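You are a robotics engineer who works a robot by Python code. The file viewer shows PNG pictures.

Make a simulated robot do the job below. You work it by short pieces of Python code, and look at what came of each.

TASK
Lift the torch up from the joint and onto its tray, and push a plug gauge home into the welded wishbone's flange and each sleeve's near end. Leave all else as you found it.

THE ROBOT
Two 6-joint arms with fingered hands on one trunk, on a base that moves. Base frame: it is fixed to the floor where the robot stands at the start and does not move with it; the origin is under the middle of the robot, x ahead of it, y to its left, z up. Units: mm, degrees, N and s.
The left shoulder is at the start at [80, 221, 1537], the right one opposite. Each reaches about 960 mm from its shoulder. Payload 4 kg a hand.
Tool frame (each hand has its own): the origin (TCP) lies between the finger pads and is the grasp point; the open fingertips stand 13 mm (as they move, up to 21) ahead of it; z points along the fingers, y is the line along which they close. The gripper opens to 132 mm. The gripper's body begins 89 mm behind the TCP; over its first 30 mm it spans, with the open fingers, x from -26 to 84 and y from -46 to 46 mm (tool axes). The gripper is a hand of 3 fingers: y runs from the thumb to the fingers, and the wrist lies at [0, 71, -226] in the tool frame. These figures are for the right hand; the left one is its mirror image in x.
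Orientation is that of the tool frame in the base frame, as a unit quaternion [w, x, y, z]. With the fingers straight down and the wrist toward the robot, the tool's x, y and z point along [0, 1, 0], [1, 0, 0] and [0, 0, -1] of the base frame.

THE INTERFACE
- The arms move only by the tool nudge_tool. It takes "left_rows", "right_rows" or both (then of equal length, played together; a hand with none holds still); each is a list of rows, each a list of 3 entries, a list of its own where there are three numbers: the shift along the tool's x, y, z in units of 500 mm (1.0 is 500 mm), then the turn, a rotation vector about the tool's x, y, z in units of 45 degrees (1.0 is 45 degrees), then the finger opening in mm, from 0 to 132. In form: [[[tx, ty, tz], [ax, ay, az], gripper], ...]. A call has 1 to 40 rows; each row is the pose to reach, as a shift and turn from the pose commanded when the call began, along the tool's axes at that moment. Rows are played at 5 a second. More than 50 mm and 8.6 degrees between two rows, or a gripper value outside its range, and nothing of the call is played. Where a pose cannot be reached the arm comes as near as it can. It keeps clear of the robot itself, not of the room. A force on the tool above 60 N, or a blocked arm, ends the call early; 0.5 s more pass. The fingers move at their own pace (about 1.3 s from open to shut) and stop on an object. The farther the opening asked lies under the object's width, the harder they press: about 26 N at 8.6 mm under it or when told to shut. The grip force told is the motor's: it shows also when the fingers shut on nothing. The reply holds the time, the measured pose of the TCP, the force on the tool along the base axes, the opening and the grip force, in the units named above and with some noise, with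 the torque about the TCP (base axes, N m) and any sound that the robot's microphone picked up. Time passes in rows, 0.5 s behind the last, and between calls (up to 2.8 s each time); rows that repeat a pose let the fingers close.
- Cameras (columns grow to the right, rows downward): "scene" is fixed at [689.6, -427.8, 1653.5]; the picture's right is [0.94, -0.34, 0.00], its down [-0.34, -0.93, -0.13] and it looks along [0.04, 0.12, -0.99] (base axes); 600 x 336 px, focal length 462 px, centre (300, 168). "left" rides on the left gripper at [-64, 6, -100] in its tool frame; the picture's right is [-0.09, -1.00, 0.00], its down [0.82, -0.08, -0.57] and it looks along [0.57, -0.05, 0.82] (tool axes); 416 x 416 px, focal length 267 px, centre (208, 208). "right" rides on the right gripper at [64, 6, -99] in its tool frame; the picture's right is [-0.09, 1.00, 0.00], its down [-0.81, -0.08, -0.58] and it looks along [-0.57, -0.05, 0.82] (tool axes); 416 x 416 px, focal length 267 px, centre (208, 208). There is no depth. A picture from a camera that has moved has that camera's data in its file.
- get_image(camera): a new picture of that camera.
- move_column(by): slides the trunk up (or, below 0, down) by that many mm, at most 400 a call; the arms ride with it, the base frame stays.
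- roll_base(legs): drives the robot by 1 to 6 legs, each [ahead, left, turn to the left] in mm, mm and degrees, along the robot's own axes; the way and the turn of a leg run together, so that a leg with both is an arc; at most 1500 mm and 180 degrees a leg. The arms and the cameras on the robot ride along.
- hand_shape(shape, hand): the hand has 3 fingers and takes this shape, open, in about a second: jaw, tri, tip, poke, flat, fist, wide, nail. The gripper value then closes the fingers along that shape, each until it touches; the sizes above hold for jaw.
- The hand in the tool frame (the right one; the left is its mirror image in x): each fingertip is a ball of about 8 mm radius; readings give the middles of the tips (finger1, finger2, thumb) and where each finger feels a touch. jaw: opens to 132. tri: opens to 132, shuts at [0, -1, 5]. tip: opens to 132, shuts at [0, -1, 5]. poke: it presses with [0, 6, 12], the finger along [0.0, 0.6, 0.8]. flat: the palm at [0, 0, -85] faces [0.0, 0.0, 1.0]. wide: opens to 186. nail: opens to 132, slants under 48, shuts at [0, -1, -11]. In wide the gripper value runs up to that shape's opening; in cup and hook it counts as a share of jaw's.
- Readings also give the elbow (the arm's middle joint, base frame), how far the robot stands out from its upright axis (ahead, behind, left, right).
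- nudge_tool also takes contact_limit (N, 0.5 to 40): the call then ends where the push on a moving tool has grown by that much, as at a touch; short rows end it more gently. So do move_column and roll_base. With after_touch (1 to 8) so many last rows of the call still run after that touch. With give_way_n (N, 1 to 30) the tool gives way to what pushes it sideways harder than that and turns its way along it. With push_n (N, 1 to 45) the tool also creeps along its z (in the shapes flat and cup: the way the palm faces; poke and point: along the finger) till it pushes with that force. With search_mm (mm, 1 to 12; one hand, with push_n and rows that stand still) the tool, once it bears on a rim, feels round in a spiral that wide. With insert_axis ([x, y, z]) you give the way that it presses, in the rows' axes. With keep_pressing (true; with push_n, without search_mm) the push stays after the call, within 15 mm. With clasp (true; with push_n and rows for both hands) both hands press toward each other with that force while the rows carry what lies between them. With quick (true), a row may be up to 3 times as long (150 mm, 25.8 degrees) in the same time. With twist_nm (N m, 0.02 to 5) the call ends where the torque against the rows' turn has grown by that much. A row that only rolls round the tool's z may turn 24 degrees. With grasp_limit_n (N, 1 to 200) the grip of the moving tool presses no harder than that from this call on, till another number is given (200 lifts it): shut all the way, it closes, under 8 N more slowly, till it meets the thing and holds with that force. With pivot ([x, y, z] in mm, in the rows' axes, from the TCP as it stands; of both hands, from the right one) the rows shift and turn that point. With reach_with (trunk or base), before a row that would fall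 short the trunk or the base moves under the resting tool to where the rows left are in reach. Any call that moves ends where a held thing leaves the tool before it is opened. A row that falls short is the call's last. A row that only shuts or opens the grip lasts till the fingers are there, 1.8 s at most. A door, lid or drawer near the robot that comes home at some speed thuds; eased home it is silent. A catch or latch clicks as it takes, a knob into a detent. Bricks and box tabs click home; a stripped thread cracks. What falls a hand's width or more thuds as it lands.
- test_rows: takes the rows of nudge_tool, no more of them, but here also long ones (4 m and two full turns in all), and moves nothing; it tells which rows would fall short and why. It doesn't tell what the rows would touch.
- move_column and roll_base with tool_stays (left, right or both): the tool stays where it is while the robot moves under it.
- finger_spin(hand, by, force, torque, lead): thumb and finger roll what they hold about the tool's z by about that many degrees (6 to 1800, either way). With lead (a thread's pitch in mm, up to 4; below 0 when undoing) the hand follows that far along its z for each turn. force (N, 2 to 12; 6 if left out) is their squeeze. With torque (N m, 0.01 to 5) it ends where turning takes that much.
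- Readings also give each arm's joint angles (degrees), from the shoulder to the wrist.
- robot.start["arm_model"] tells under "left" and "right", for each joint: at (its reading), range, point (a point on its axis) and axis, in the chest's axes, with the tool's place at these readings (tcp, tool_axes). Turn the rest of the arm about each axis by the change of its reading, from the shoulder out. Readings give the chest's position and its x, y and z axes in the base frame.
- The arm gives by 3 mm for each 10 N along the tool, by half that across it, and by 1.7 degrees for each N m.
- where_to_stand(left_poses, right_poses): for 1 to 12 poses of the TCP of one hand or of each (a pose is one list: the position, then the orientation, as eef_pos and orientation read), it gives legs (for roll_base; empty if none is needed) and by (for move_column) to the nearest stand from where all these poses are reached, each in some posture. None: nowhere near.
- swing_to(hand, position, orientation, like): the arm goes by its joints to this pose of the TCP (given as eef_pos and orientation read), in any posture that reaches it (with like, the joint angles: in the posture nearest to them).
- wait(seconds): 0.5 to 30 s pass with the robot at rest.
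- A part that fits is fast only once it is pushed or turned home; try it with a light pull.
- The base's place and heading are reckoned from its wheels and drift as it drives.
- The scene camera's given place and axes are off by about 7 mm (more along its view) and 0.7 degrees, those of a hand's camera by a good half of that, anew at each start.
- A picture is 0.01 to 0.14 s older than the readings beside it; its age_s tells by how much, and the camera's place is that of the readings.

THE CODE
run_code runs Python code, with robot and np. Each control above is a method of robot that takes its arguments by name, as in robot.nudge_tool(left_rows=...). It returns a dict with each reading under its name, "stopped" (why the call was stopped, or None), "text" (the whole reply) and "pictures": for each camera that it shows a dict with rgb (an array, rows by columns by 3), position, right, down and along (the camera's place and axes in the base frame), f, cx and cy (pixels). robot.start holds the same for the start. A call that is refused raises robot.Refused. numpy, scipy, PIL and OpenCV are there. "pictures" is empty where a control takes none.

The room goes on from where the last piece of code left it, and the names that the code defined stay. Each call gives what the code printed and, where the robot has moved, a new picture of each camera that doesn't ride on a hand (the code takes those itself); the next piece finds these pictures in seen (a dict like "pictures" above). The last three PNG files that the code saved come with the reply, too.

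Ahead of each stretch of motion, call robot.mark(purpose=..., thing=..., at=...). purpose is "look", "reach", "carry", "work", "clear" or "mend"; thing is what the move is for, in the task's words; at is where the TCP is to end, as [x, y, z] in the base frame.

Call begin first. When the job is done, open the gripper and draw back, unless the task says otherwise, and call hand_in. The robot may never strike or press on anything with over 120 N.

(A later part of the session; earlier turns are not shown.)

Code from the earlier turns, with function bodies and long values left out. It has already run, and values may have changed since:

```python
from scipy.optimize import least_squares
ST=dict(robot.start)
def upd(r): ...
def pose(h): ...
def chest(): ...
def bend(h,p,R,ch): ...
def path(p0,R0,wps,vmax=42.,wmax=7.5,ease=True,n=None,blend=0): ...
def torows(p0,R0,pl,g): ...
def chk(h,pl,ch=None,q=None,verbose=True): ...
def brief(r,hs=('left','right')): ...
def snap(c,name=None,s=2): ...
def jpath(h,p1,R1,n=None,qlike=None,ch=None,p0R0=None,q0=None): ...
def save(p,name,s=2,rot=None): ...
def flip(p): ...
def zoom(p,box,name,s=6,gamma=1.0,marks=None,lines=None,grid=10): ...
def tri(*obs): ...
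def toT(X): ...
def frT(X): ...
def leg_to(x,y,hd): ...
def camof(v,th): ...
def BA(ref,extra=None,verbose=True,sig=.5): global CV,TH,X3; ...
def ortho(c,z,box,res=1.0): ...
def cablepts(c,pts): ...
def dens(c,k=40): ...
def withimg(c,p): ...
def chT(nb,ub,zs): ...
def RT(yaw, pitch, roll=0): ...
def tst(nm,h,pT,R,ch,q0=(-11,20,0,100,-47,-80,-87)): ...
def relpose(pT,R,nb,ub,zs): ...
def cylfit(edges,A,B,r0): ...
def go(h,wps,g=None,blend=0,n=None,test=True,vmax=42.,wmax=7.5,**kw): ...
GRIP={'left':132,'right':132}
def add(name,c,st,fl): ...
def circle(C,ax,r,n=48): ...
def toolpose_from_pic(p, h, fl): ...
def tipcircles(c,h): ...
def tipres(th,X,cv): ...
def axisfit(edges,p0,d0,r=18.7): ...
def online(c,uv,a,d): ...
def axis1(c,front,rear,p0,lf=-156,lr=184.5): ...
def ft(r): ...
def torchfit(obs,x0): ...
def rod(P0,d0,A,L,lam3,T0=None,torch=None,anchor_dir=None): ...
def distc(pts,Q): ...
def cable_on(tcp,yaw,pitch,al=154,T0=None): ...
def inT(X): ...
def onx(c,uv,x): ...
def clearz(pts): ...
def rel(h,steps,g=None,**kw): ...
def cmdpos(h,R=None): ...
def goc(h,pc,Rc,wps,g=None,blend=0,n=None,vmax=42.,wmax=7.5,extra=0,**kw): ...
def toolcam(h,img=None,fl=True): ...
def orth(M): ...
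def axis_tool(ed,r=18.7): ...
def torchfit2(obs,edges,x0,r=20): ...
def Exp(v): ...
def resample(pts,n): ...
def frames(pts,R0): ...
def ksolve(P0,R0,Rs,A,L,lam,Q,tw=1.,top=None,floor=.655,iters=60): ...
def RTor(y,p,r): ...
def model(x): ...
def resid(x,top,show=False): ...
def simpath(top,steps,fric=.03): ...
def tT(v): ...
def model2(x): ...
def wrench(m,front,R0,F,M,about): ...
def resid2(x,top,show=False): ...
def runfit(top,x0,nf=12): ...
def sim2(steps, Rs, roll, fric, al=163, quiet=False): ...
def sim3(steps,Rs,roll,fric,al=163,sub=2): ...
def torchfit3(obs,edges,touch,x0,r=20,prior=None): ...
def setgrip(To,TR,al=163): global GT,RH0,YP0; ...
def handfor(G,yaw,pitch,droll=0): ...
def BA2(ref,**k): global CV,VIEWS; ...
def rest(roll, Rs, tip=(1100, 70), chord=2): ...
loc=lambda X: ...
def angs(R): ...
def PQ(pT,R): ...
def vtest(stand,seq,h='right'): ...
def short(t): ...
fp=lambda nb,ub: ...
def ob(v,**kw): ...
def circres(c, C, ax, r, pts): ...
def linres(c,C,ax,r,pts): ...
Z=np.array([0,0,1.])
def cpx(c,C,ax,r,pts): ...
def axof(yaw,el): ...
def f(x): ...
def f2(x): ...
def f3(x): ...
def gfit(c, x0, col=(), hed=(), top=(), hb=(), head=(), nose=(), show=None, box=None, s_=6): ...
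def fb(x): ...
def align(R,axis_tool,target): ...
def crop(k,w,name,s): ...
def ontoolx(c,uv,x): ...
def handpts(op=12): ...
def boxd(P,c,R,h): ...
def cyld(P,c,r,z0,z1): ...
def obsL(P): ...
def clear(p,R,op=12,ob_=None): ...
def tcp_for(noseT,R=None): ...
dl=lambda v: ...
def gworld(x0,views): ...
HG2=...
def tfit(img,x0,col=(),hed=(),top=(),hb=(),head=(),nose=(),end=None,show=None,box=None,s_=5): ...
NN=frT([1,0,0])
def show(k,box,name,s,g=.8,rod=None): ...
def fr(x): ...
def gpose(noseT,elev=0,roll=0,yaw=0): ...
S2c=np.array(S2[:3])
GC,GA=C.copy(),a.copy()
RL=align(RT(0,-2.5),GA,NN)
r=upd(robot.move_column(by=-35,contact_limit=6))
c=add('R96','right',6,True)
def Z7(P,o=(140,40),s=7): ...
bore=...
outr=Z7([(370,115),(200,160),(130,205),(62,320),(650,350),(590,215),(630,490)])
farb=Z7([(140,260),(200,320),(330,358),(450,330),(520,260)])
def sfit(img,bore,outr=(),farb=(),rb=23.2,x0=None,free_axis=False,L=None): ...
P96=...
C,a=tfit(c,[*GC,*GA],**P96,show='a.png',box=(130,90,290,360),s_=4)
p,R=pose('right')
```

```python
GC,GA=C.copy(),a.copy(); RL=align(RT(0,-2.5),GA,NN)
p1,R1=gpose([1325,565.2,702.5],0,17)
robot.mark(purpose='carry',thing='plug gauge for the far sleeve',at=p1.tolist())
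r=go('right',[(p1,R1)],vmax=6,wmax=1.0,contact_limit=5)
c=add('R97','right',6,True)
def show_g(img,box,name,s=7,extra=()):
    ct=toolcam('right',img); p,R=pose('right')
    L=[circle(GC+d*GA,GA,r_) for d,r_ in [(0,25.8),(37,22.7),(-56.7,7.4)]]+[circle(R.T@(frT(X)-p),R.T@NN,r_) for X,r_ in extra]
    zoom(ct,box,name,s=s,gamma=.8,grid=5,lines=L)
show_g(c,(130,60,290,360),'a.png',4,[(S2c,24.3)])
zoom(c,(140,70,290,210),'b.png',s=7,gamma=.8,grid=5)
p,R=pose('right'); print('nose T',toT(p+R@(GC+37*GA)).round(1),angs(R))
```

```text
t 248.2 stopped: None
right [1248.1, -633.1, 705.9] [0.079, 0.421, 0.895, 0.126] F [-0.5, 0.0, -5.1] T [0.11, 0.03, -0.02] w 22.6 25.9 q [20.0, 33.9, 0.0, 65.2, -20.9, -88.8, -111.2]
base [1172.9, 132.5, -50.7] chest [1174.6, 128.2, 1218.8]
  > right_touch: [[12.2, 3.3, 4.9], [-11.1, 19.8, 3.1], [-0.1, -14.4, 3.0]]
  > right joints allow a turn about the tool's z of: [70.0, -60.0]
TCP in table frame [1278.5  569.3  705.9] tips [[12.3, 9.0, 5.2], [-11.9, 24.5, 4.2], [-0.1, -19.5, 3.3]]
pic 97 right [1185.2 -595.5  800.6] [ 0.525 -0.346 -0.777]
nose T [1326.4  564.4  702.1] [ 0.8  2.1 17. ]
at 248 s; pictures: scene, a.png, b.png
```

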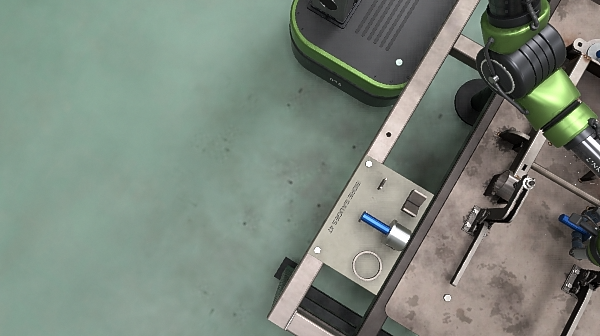

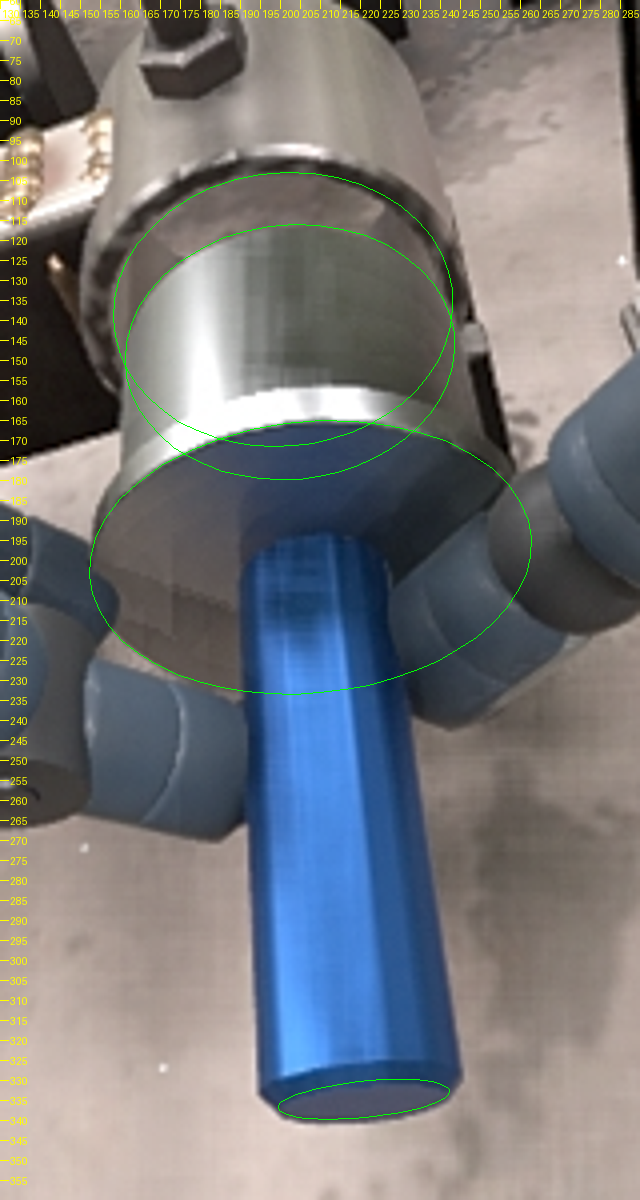

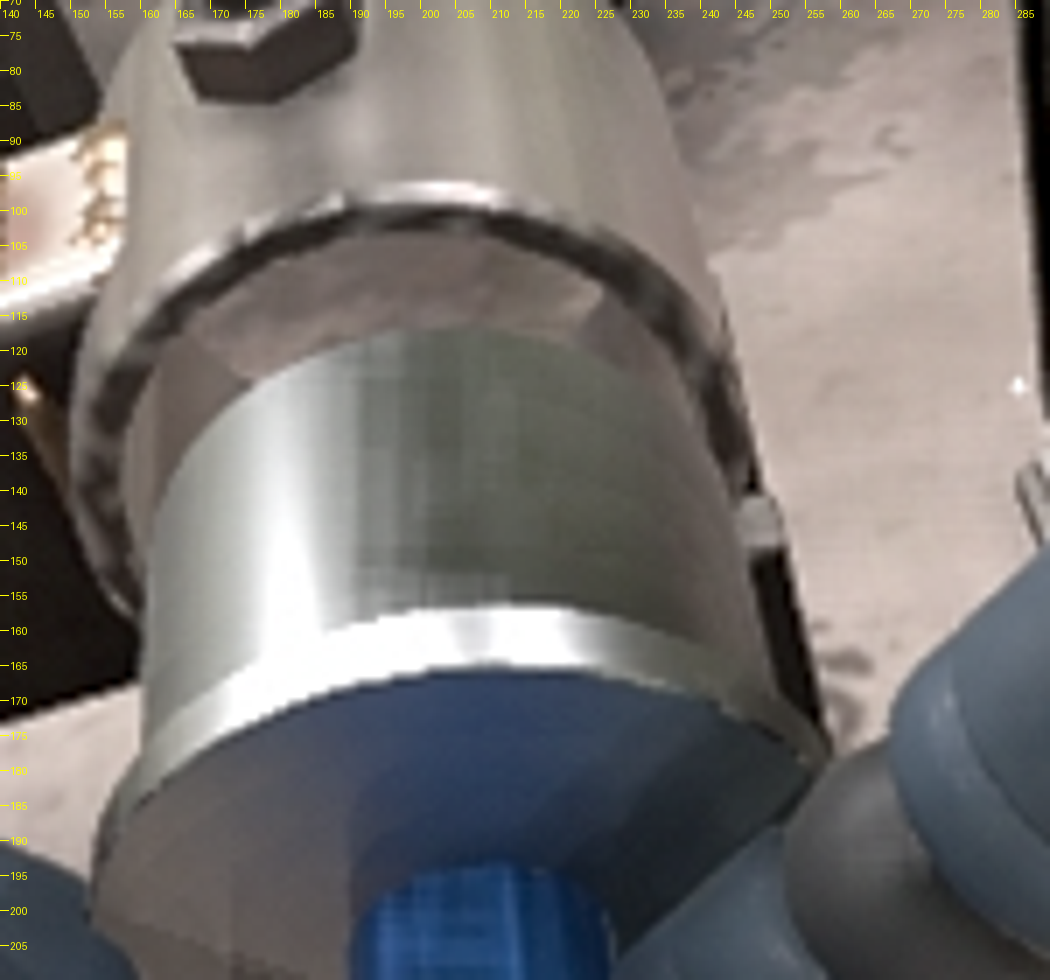

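```python
o=(140,70)
bore97=Z7([(122,470),(130,420),(160,355),(210,300),(300,250),(420,228),(520,240),(600,282),(660,340),(700,410)],o)
outr97=Z7([(85,440),(100,385),(160,300),(240,245),(340,210),(430,203),(520,212),(620,250),(690,305),(735,385)],o)
farb97=Z7([(190,330),(245,378),(600,300),(580,338)],o)
for rb in (23.2,23.8,24.3,24.8): M,ax0=sfit(c,bore97,outr97,farb97,rb,S2c)
P97=dict(col=[(153,195),(160,183.3),(175,173.3),(192,167.7),(210,165.4),(235,168.3),(250,175.3),(258,181.5),(170,226),(185,232)],
 hed=[(190,207),(192.5,280),(194.7,330),(227.2,203),(235.5,265),(245.5,326)],hb=[(193,198.8),(210,193),(224,197.3)],
 head=Z7([(145,580),(141,700),(735,510),(772,690)],o),nose=Z7([(170,470),(250,383),(350,338),(460,325),(560,345),(650,385),(700,430)],o),end=(220.5,335))
C,a=tfit(c,[*GC,*GA],**P97)
p,R=pose('right'); print('nose T',toT(p+R@(C+37*a)).round(1))
```

```text
rb 23.2 mouth tool [-52.6  -5.1   0.4] T [1331.2  564.7  705.9] outer 25.8 len 41.6 tilt [0. 0.] rms 0.44
rb 23.8 mouth tool [-55.6  -5.3   3. ] T [1334.2  565.3  703.5] outer 26.4 len 42.7 tilt [0. 0.] rms 0.44
rb 24.3 mouth tool [-58.1  -5.4   5.1] T [1336.8  565.8  701.5] outer 27.0 len 43.6 tilt [0. 0.] rms 0.44
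rb 24.8 mouth tool [-60.6  -5.5   7.3] T [1339.3  566.4  699.5] outer 27.6 len 44.5 tilt [0. 0.] rms 0.44
tool: collar [-10.7  -5.8   2.5] axis [-0.999 -0.022  0.027] | yaw -0.5 elev 0.2 rms 0.40
nose T [1326.3  564.2  702.3]
at 248 s; pictures: none, as the robot has not moved
```

```python
GC,GA=C.copy(),a.copy()
p,R=pose('right'); UU=frT([0,1,0])
steps=[]
for i in range(1,33):
    d=1.45*i; w=NN*d+UU*1.4*min(1,i/4)+Z*(-0.2)*min(1,i/4)
    steps.append(tuple(R.T@w))
robot.mark(purpose='work',thing='plug gauge into the far sleeve',at=(p+NN*42.5+UU*1.4).tolist())
r=rel('right',steps,contact_limit=8); ft(r)
c=add('R98','right',6,True)
show_g(c,(130,60,290,360),'a.png',4,[(S2c,24.3)])
zoom(c,(0,0,416,416),'b.png',s=2.2,gamma=.8,grid=20)
p,R=pose('right'); print('nose T',toT(p+R@(GC+37*GA)).round(1),angs(R))
```

```text
t 255.5 stopped: stopped in row 32 (right hand): the force on the tool changed by as much as was asked; the commanded pose now lies on the row's line, as far along as the tool got
right [1275.9, -664.2, 705.7] [0.079, 0.421, 0.895, 0.124] F [-1.1, 1.1, -4.4] T [0.05, -0.01, 0.06] w 22.7 25.7 q [18.5, 42.2, 0.0, 50.5, -21.3, -83.2, -107.6]
base [1172.9, 132.5, -50.7] chest [1174.5, 128.4, 1218.8]
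  > right_touch: [[12.3, 3.8, 4.3], [-11.8, 21.4, 3.5], [0.1, -14.1, 3.3]]
  > right joints allow a turn about the tool's z of: [30.0, -60.0]
  > stopped in row 32 (right hand): the force on the tool changed by as much as was asked; the commanded pose now lies on the row's line, as far along as the tool got
TCP in table frame [1320.1  571.3  705.7] tips [[12.3, 9.0, 5.2], [-11.9, 24.5, 4.2], [0.7, -18.8, 3.2]]
T-frame F [-1.547 -0.16  -4.4  ] T [0.039 0.032 0.06 ] | tool F [ 1.71  -1.401  4.11 ] T [-0.042  0.048 -0.047]
pic 98 right [1214.7 -626.4  800.7] [ 0.525 -0.347 -0.777]
nose T [1368.   566.1  702.2] [ 0.8  2.2 16.8]
at 255 s; pictures: scene, a.png, b.png
```

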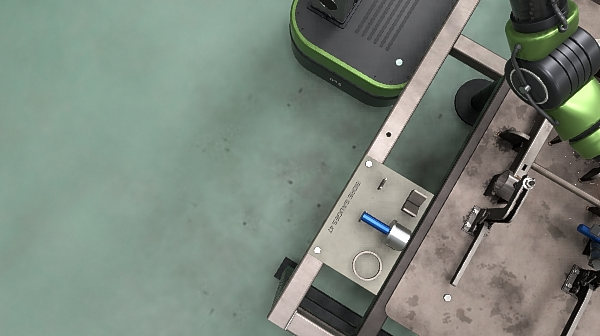

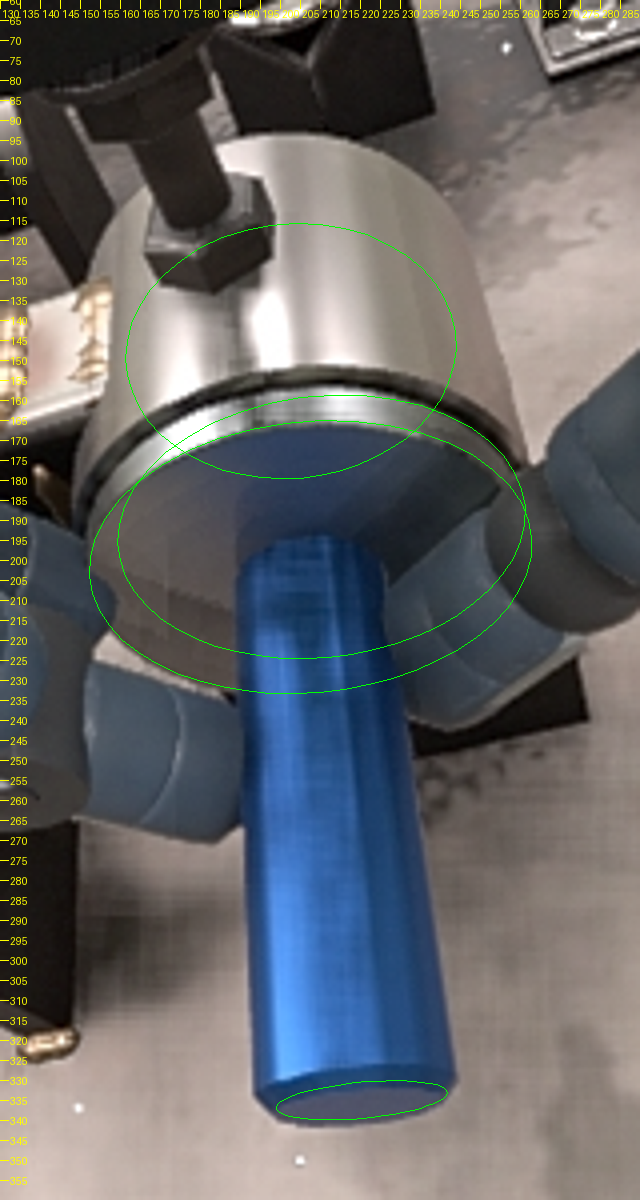

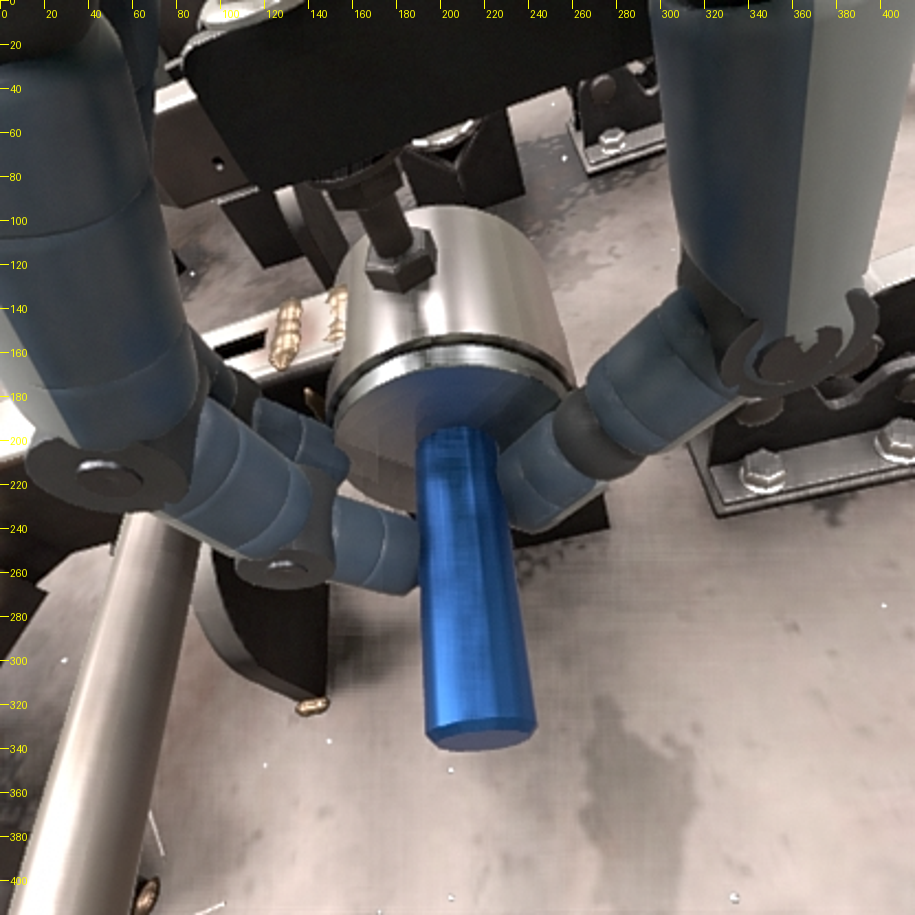

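```python
zoom(c,(140,120,270,220),'c.png',s=8,gamma=.7,grid=5)
p,R=pose('right'); ax=R.T@NN
robot.mark(purpose='work',thing='plug gauge home in the far sleeve',at=(p+NN*1).tolist())
r=rel('right',[tuple(ax*d) for d in (1.0,2.0,2.8,2.8,2.8,2.8)]); ft(r)
c=add('R99','right',6,True)
zoom(c,(140,120,270,220),'a.png',s=8,gamma=.7,grid=5)
```

```text
t 256.7 stopped: None
right [1276.3, -664.5, 705.6] [0.079, 0.421, 0.895, 0.126] F [-5.1, 5.0, -4.1] T [0.05, -0.02, 0.07] w 23.4 25.8 q [18.5, 42.5, 0.0, 49.7, -21.3, -82.9, -107.4]
base [1172.9, 132.6, -50.7] chest [1173.0, 128.7, 1219.4]
  > right_touch: [[12.0, 3.5, 4.1], [-12.5, 20.5, 3.9], [0.0, -13.8, 3.9]]
  > right joints allow a turn about the tool's z of: [30.0, -60.0]
TCP in table frame [1320.6  571.4  705.6] tips [[12.3, 9.0, 5.2], [-11.9, 24.5, 4.2], [-0.4, -19.7, 2.6]]
T-frame F [-7.097 -0.804 -4.1  ] T [0.047 0.026 0.07 ] | tool F [ 7.24  -1.868  3.452] T [-0.05   0.045 -0.058]
pic 99 right [1215.2 -626.8  800.7] [ 0.524 -0.345 -0.778]
at 257 s; pictures: scene, c.png, a.png
```

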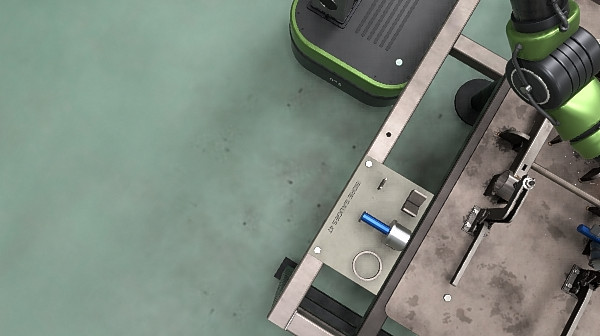

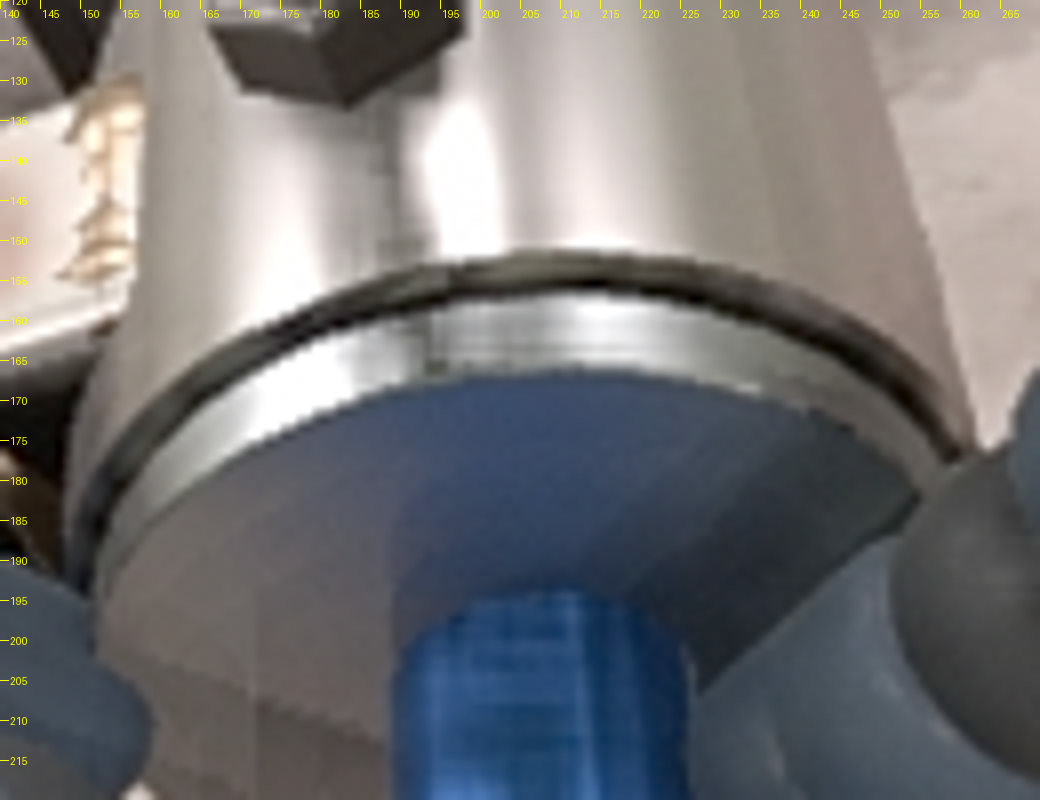

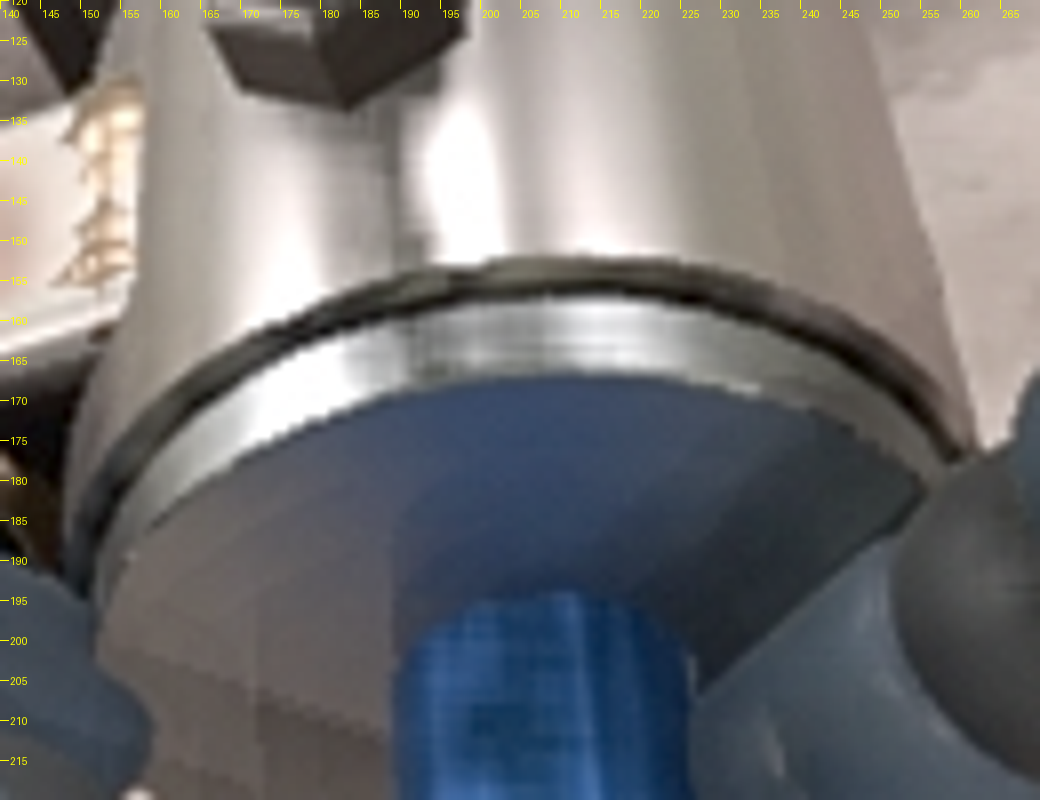

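```python
print(HG2)
p,R=pose('right'); pT=toT(p)
ch=chest()
for nm,pp,RR in [('out',pT+[-18,-12,45],R),('up',[1260,535,860],RT(0,-2,8)),('over',[1000,390,870],RT(0,-8)),('pre',[922.5,355.4,810],RT(0,-8)),('grasp',[922.5,355.4,766.5],RT(0,-8)),
                 ('lift',[922,355,850],RT(0,15)),('s1 pre',[1000,570,760],RT(0,2)),('s1 low',[1030,570,705],RT(0,2)),('s1 seat',[1078,570,705],RT(0,2))]:
    tst(nm,'right',pp,RR,ch,ST['right_joints'] if 'right_joints' in ST else (18,42,0,50,-21,-83,-107))
print([k for k in ST])
zoom(seen['scene'],(330,100,600,336),'a.png',s=4,gamma=.8,grid=20)
```

```text
[932.975 351.437 762.792   0.132   0.213]
out        [  20.   41.    0.   60.  -21.  -91. -112.] err 0 elbow [972. 679. 960.]
up         [  20.   40.    0.   79.  -32. -106. -124.] err 0 elbow [970. 681. 958.]
over       [  45.   21.    0.  113.  -33. -105. -155.] err 0 elbow [837. 653. 884.]
pre        [  56.   13.    0.  113.  -27.  -94. -158.] err 0 elbow [785. 672. 863.]
grasp      [  56.   10.    0.  109.  -27.  -88. -155.] err 0 elbow [774. 688. 857.]
lift       [  67.   10.    0.  124.   -4.  -92. -153.] err 0 elbow [757. 676. 858.]
s1 pre     [  26.   -7.    0.  128.  -35.  -98. -127.] err 0 elbow [710. 776. 843.]
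s1 low     [  23.   -6.    0.  117.  -35.  -91. -120.] err 0 elbow [717. 772. 843.]
s1 seat    [  20.    1.    0.  110.  -36.  -92. -117.] err 0 elbow [758. 757. 845.]
['stopped', 'text', 't', 'left_eef_pos', 'left_orientation', 'left_force', 'left_ft_torque', 'left_width', 'left_grip_force', 'left_shape', 'left_fingertips', 'left_joint angles', 'left_elbow', 'right_eef_pos', 'right_orientation', 'right_force', 'right_ft_torque', 'right_width', 'right_grip_force', 'right_shape', 'right_fingertips', 'right_joint angles', 'right_elbow', 'trunk travel left (down, up)', 'robot x, y, heading', 'stands out', 'chest position', 'chest axes', 'pictures', 'arm_model', "left joints allow a turn about the tool's z of", "right joints allow a turn about the tool's z of", 'cut short', 'left_mean force', 'right_mean force', 'right_touch', 'stopped in row 7 (right hand)', 'stopped in row 12 (right hand)', 'stopped in row 14 (right hand)', 'the right tool went since the first touch', 'stopped in row 32 (right hand)']
at 257 s; pictures: a.png
```

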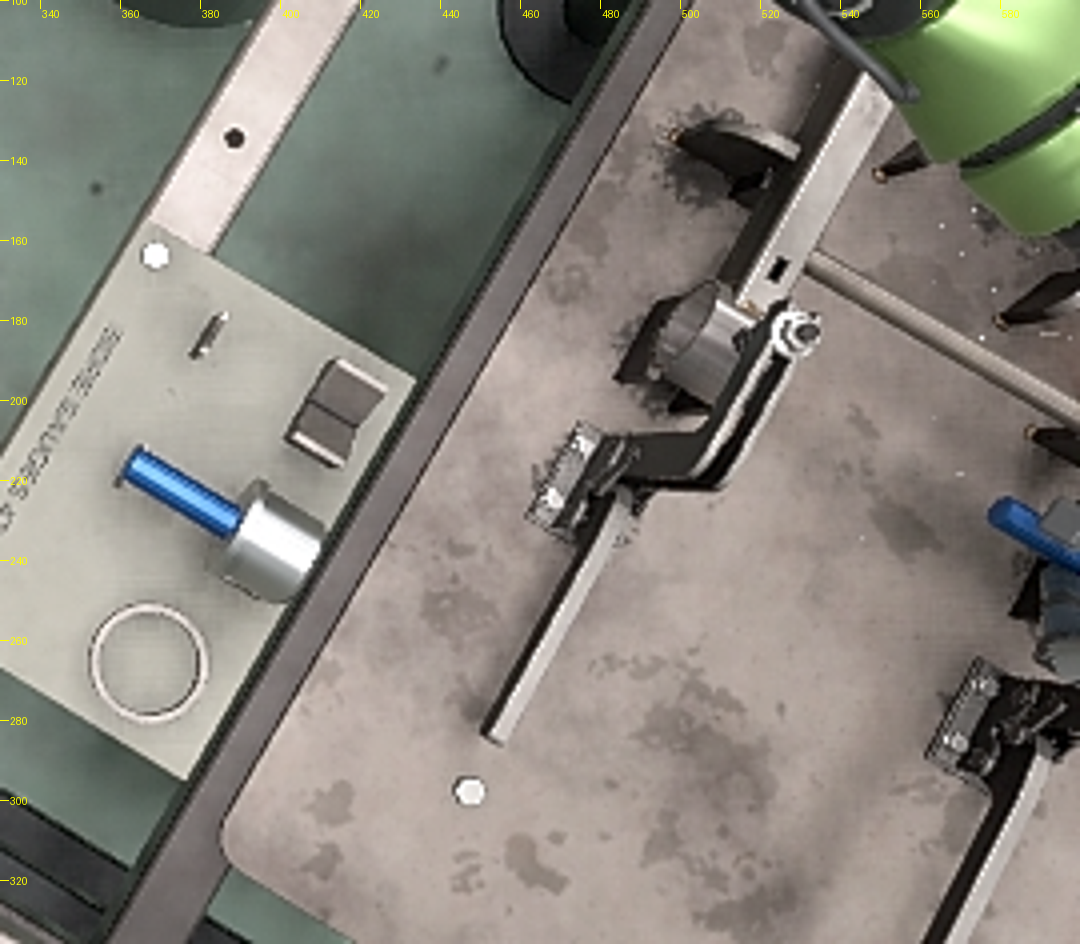

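```python
p,R=pose('right'); ax=R.T@NN
pe=frT([1270,540,810]); Re=RT(0,0,14)
robot.mark(purpose='clear',thing='plug gauge in the far sleeve',at=pe.tolist())
pl=[(p-NN*d,R) for d in (0.5,1.5,3.0,6.0)]
pl+=path(p-NN*6,R,[(p-NN*16-R[:,2]*45,R),(pe,Re)],blend=15,vmax=20,wmax=3)
rows=torows(p,R,pl,42)
print(len(rows),robot.test_rows(right_rows=rows)['text'][:200])
r=upd(robot.nudge_tool(right_rows=rows)); GRIP['right']=42; brief(r,('right',)); print(toT(pose('right')[0]).round(1))
c=add('R100','right',6,True)
zoom(c,(0,0,416,416),'b.png',s=2.2,gamma=.8,grid=20)
zoom(c,(130,110,280,300),'a.png',s=6,gamma=.8,grid=10)
```

```text
12 every row is in reach
right fingertips at the last pose, as now bent (base frame): [[1222.0, -631.0, 808.0], [1249.0, -640.0, 813.0], [1207.0, -659.0, 803.0]]
t 261.2 stopped: None
right [1221.5, -646.3, 811.9] [0.051, 0.424, 0.897, 0.11] F [-0.2, 0.4, 0.7] T [-0.02, 0.01, 0.0] w 42.6 0.0 q [21.5, 38.4, 0.0, 74.9, -24.6, -101.8, -119.2]
base [1172.9, 132.5, -50.7] chest [1173.5, 128.8, 1219.4]
  > right joints allow a turn about the tool's z of: [30.0, -60.0]
[1271.9  540.3  811.9]
pic 100 right [1165.4 -607.2  908.5] [ 0.475 -0.353 -0.806]
at 261 s; pictures: scene, b.png, a.png
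```

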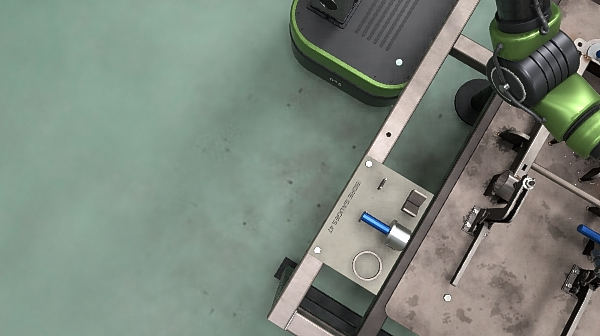

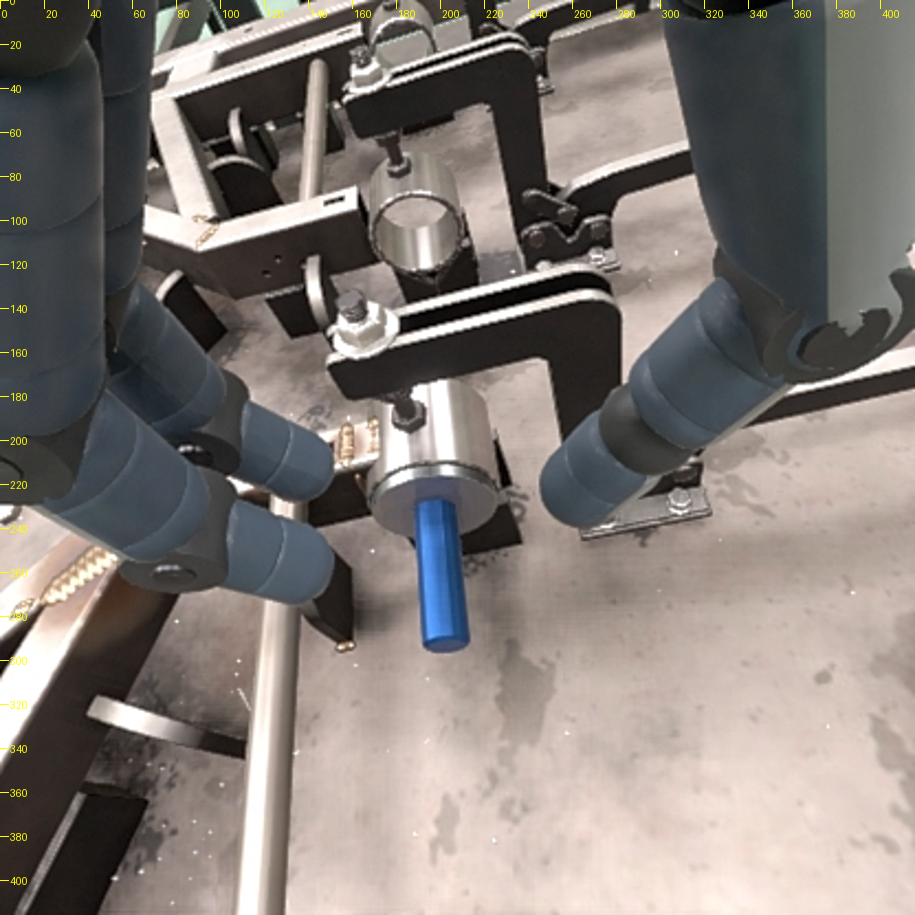

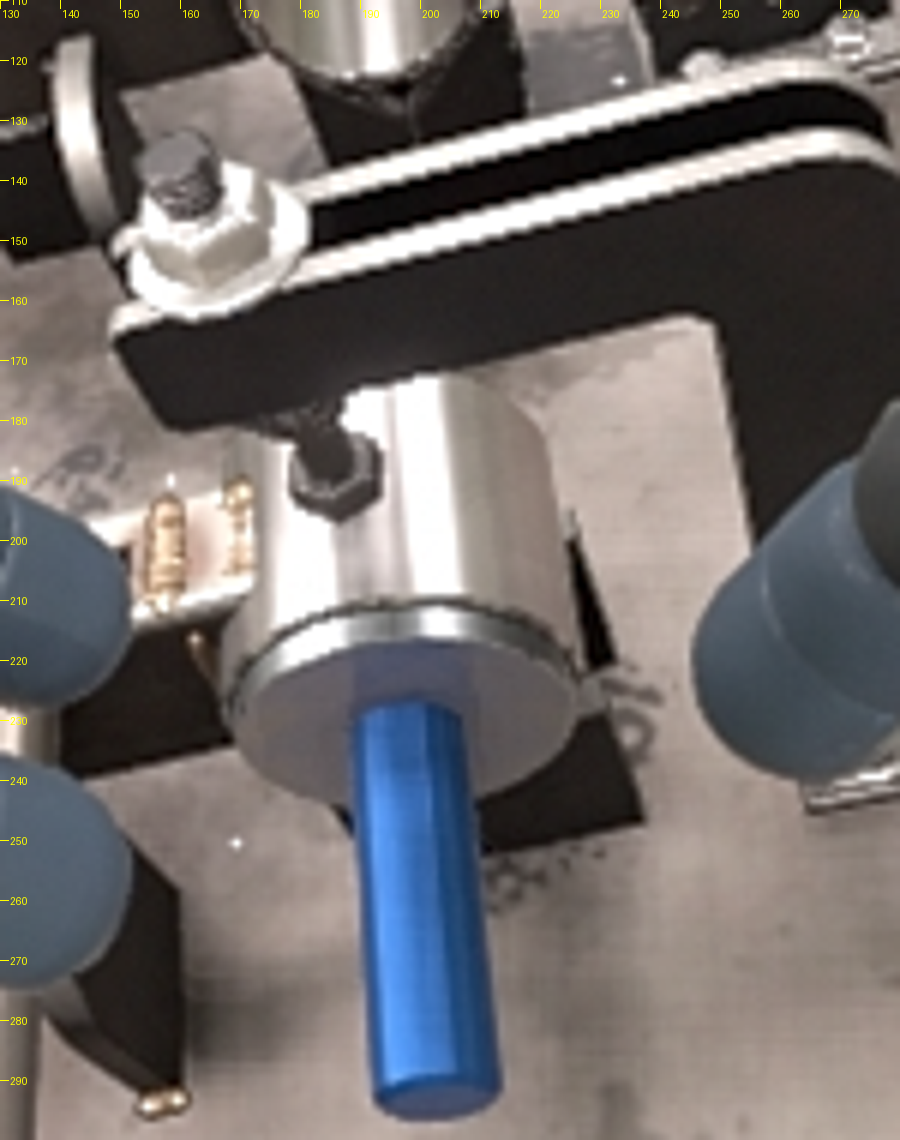

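```python
pe=frT([922.5,355.4,808]); Re=RT(0,-8)
robot.mark(purpose='reach',thing='last plug gauge on the shelf',at=frT([922.5,355.4,766.5]).tolist())
r=go('right',[(frT([1190,495,858]),RT(0,-2,9)),(frT([960,372,862]),RT(0,-8)),(pe,Re)],g=53,blend=35,vmax=36)
c=add('R101','right',6,True)
G2=frT(HG2[:3])
zoom(c,(100,100,320,340),'a.png',s=4.5,gamma=.8,grid=10,lines=[circle(G2+NN*d,NN,r_) for d,r_ in [(0,25.8),(37,22.7),(-56.7,7.4),(0,8.9)]])
zoom(c,(0,0,416,416),'b.png',s=2.2,gamma=.8,grid=20)
```

```text
t 264.7 stopped: None
right [858.3, -492.2, 806.8] [-0.061, 0.431, 0.9, 0.029] F [0.5, 0.0, -0.4] T [0.01, 0.0, 0.02] w 52.3 0.2 q [55.8, 12.5, 0.0, 113.5, -26.8, -93.7, -158.0]
base [1172.9, 132.5, -50.7] chest [1172.2, 128.2, 1219.7]
  > right joints allow a turn about the tool's z of: [50.0, -10.0]
TCP in table frame [923.3 355.7 806.8] tips [[11.8, 34.1, 5.1], [-12.5, 34.2, 5.7], [-0.4, -34.6, 3.7]]
pic 101 right [ 830.8 -450.2  913.3] [ 0.245 -0.387 -0.889]
at 265 s; pictures: scene, a.png, b.png
```

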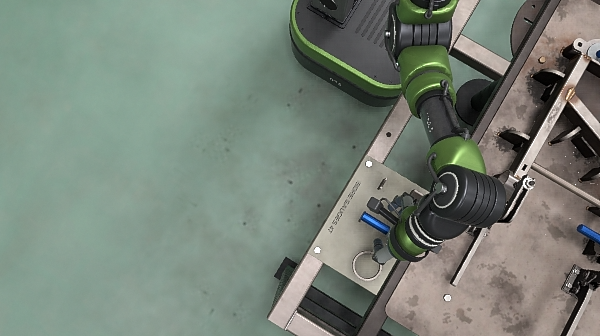

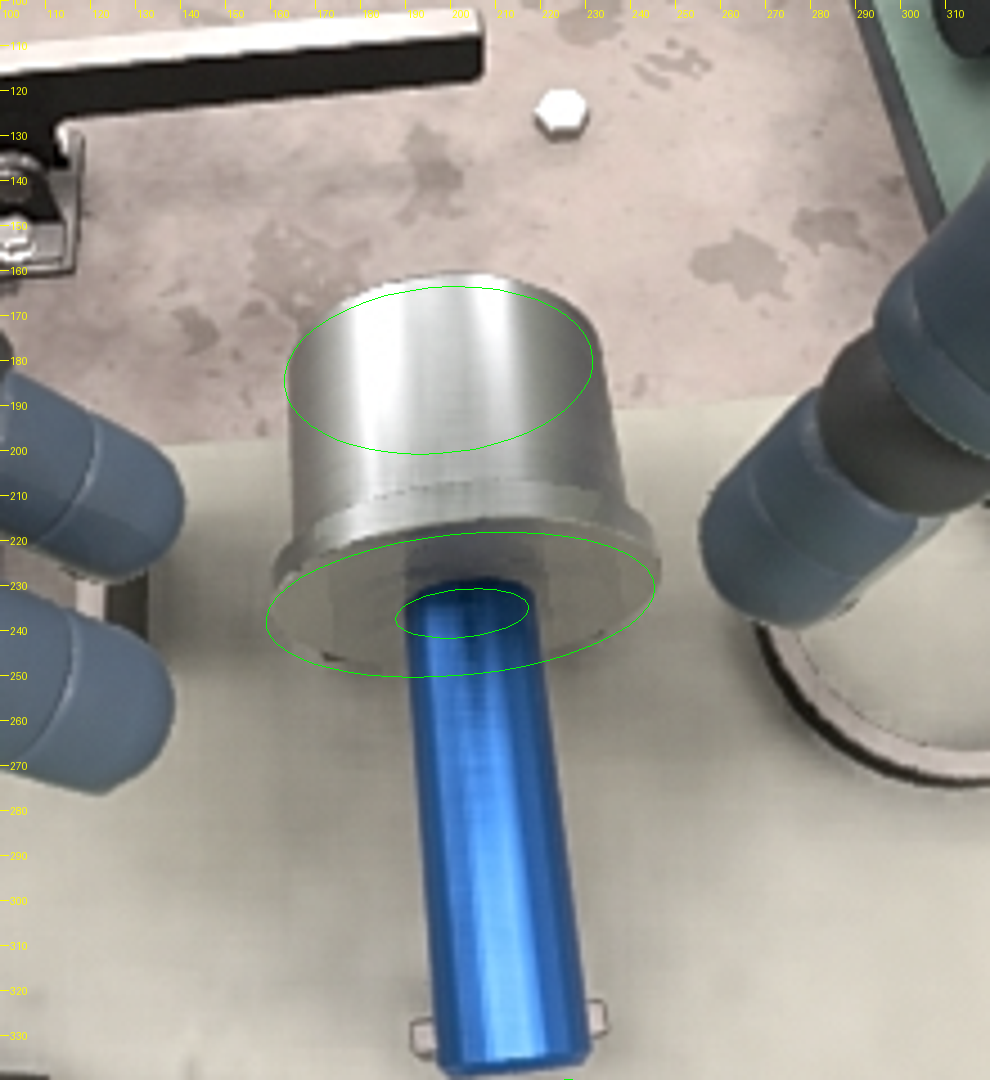

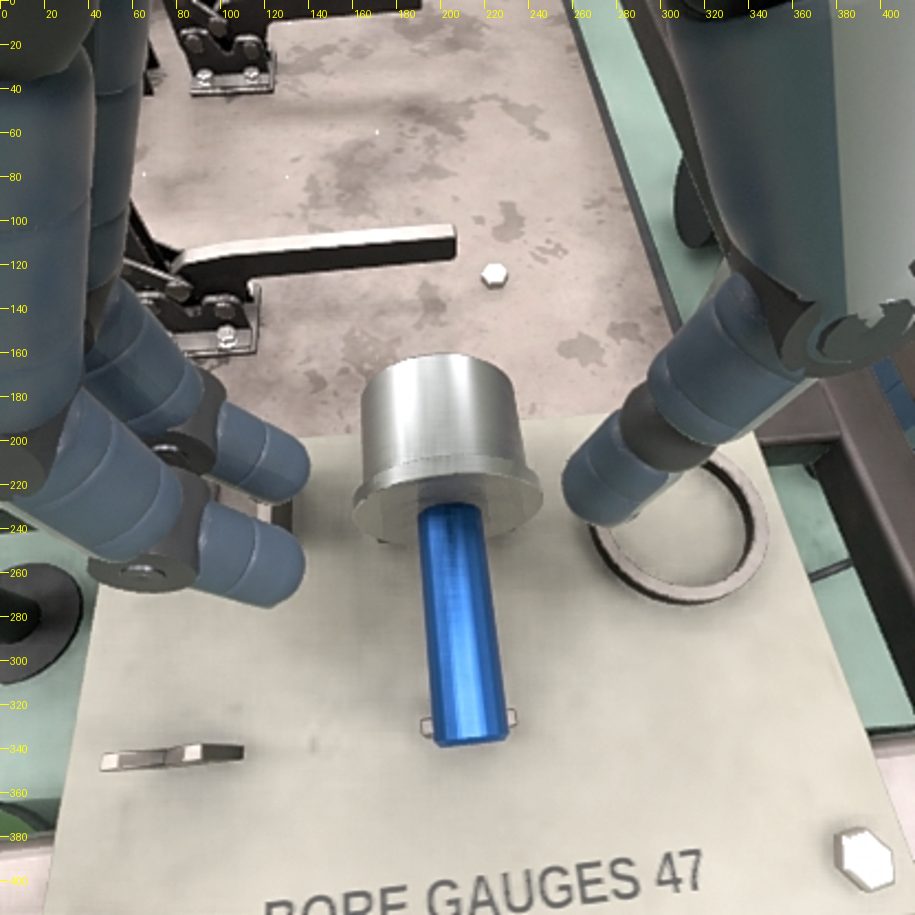

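```python
o=(100,100); s=4.5
Pq=dict(col=Z7([(272,590),(300,560),(360,535),(440,520),(520,517),(600,528),(650,548),(320,652),(375,667),(600,637),(645,605)],o,s),
 hed=Z7([(406,620),(420,830),(436,1040),(536,610),(563,820),(590,1030)],o,s),hb=Z7([(415,592),(470,578),(520,584)],o,s),
 head=Z7([(286,400),(293,520),(606,370),(626,500)],o,s),nose=Z7([(300,335),(360,292),(450,272),(530,283),(585,315)],o,s),end=Z7([(514,1065)],o,s)[0])
p,R=pose('right'); x0=[*(R.T@(G2-p)),*(R.T@NN)]
C,a=tfit(c,x0,**Pq,show='a.png',box=(140,140,270,350),s_=5)
Cw=toT(p+R@C); print('collar T',Cw.round(1))
```

```text
tool: collar [-16.9  -3.9  40.7] axis [-0.992  0.003 -0.128] | yaw -0.1 elev -0.4 rms 0.61
collar T [934.6 351.7 764.2]
at 265 s; pictures: a.png
```

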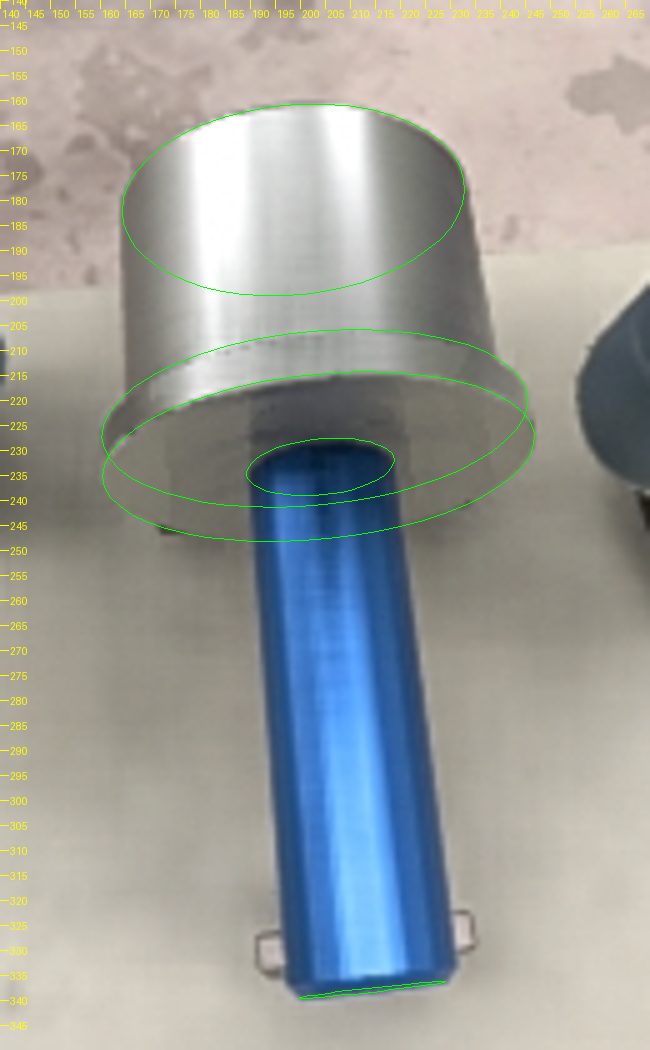

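```python
d=C-np.array([-10.6,-4.2,2.1]); print(d)
robot.mark(purpose='reach',thing='last plug gauge on the shelf',at=(p+R@d).tolist())
r=rel('right',[tuple(d*t) for t in (.2,.42,.62,.8,.93,1)],contact_limit=4); ft(r)
c=add('R102','right',6,True)
ct=toolcam('right',c); C0=np.array([-10.6,-4.2,2.1])
zoom(ct,(120,90,300,380),'a.png',s=4,gamma=.8,grid=10,lines=[circle(C0+a*d_,a,r_) for d_,r_ in [(0,25.8),(37,22.7),(-56.7,7.4),(0,8.9)]])
```

```text
[-6.329  0.261 38.589]
t 266.6 stopped: None
right [858.6, -492.3, 766.7] [-0.062, 0.431, 0.9, 0.028] F [-0.9, 0.2, -0.1] T [0.01, 0.01, 0.04] w 52.3 0.0 q [55.7, 9.8, 0.0, 109.8, -26.8, -87.9, -155.0]
base [1172.9, 132.5, -50.7] chest [1172.2, 128.3, 1219.7]
  > right joints allow a turn about the tool's z of: [60.0, -10.0]
TCP in table frame [923.5 355.8 766.7] tips [[11.8, 34.1, 5.1], [-12.5, 34.2, 5.7], [-0.4, -34.6, 3.7]]
T-frame F [-0.723 -0.572 -0.1  ] T [-0.001  0.014  0.04 ] | tool F [ 0.7   -0.575  0.199] T [ 0.007  0.014 -0.039]
pic 102 right [ 830.3 -450.2  873.6] [ 0.243 -0.388 -0.889]
at 267 s; pictures: scene, a.png
```

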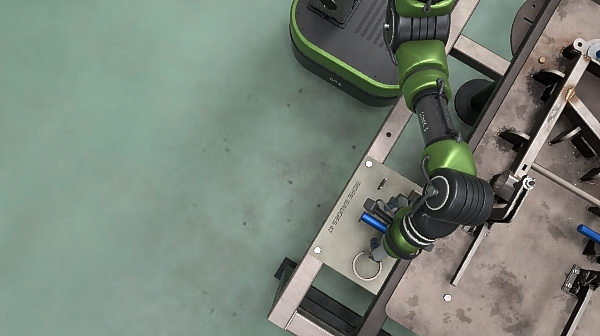

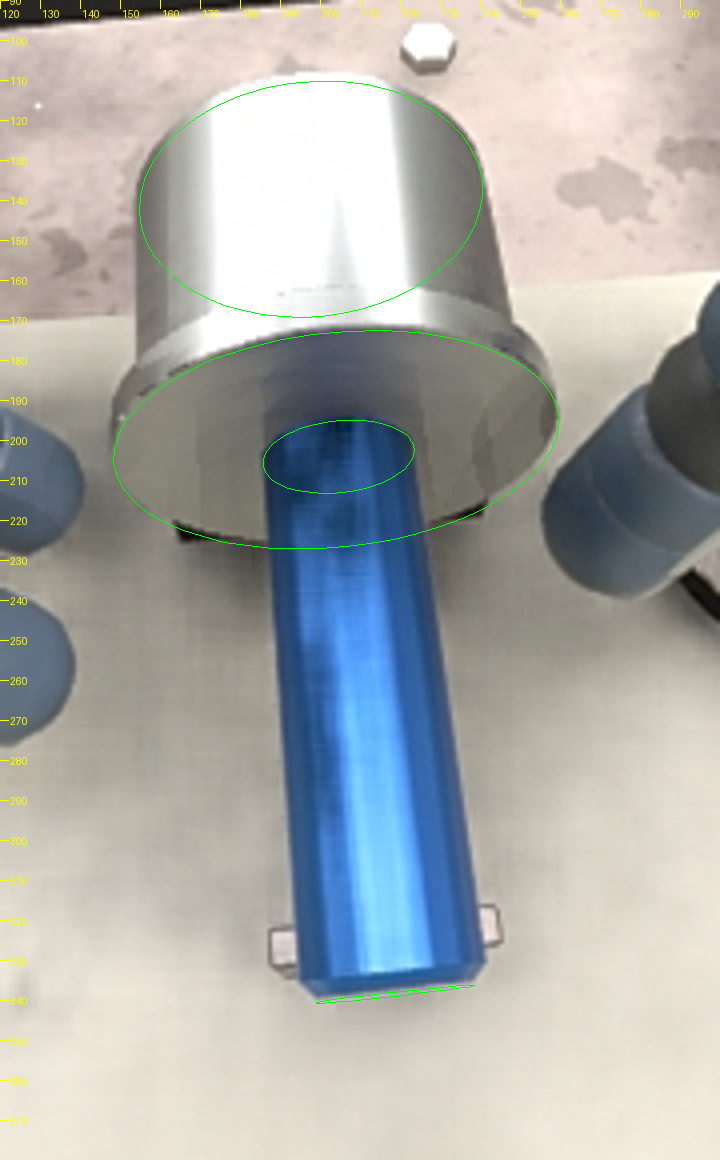

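```python
o=(120,90); s=4
Pq=dict(col=Z7([(112,455),(135,400),(200,358),(290,332),(380,324),(470,336),(535,372),(559,420),(178,522),(220,540),(450,516),(487,497)],o,s),
 hed=Z7([(265,480),(281,720),(299,970),(418,460),(450,700),(486,960)],o,s),hb=Z7([(285,432),(340,417),(395,424)],o,s),
 head=Z7([(134,220),(136,340),(490,190),(511,310)],o,s),nose=Z7([(150,155),(215,95),(315,73),(410,88),(465,135)],o,s),end=Z7([(395,987)],o,s)[0])
C,a=tfit(c,[*C0,*a],**Pq)
print('rod at thumb', (C+a*(C[0]/-a[0])).round(1))
```

```text
tool: collar [-11.   -4.1   1.4] axis [-0.99   0.005 -0.138] | yaw 0.0 elev 0.1 rms 0.42
rod at thumb [ 0.  -4.2  2.9]
at 267 s; pictures: none, as the robot has not moved
```

```python
robot.mark(purpose='reach',thing='last plug gauge on the shelf',at=pose('right')[0].tolist())
sh=(-0.7,0,-0.6)
r=rel('right',[sh,sh,sh],g=[53,0,0],grasp_limit_n=5); ft(r)
```

```text
t 269.3 stopped: None
right [858.4, -492.7, 766.7] [-0.061, 0.431, 0.9, 0.029] F [0.7, 0.3, 0.7] T [0.0, -0.02, -0.04] w 23.5 5.3 q [55.7, 9.9, 0.0, 109.5, -26.8, -87.8, -154.9]
base [1172.9, 132.5, -50.7] chest [1172.6, 128.6, 1219.8]
  > right_touch: [[11.3, 4.6, 5.4], [-11.9, 21.4, 5.5], [-0.4, -12.6, 3.4]]
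  > right joints allow a turn about the tool's z of: [60.0, -10.0]
TCP in table frame [923.7 355.4 766.7] tips [[12.0, 12.0, 5.3], [-11.7, 29.1, 5.2], [-0.3, -19.2, 4.0]]
T-frame F [0.209 0.732 0.7  ] T [ 0.016 -0.013 -0.04 ] | tool F [-0.109  0.733 -0.722] T [-0.021 -0.013  0.038]
at 269 s; pictures: scene
```

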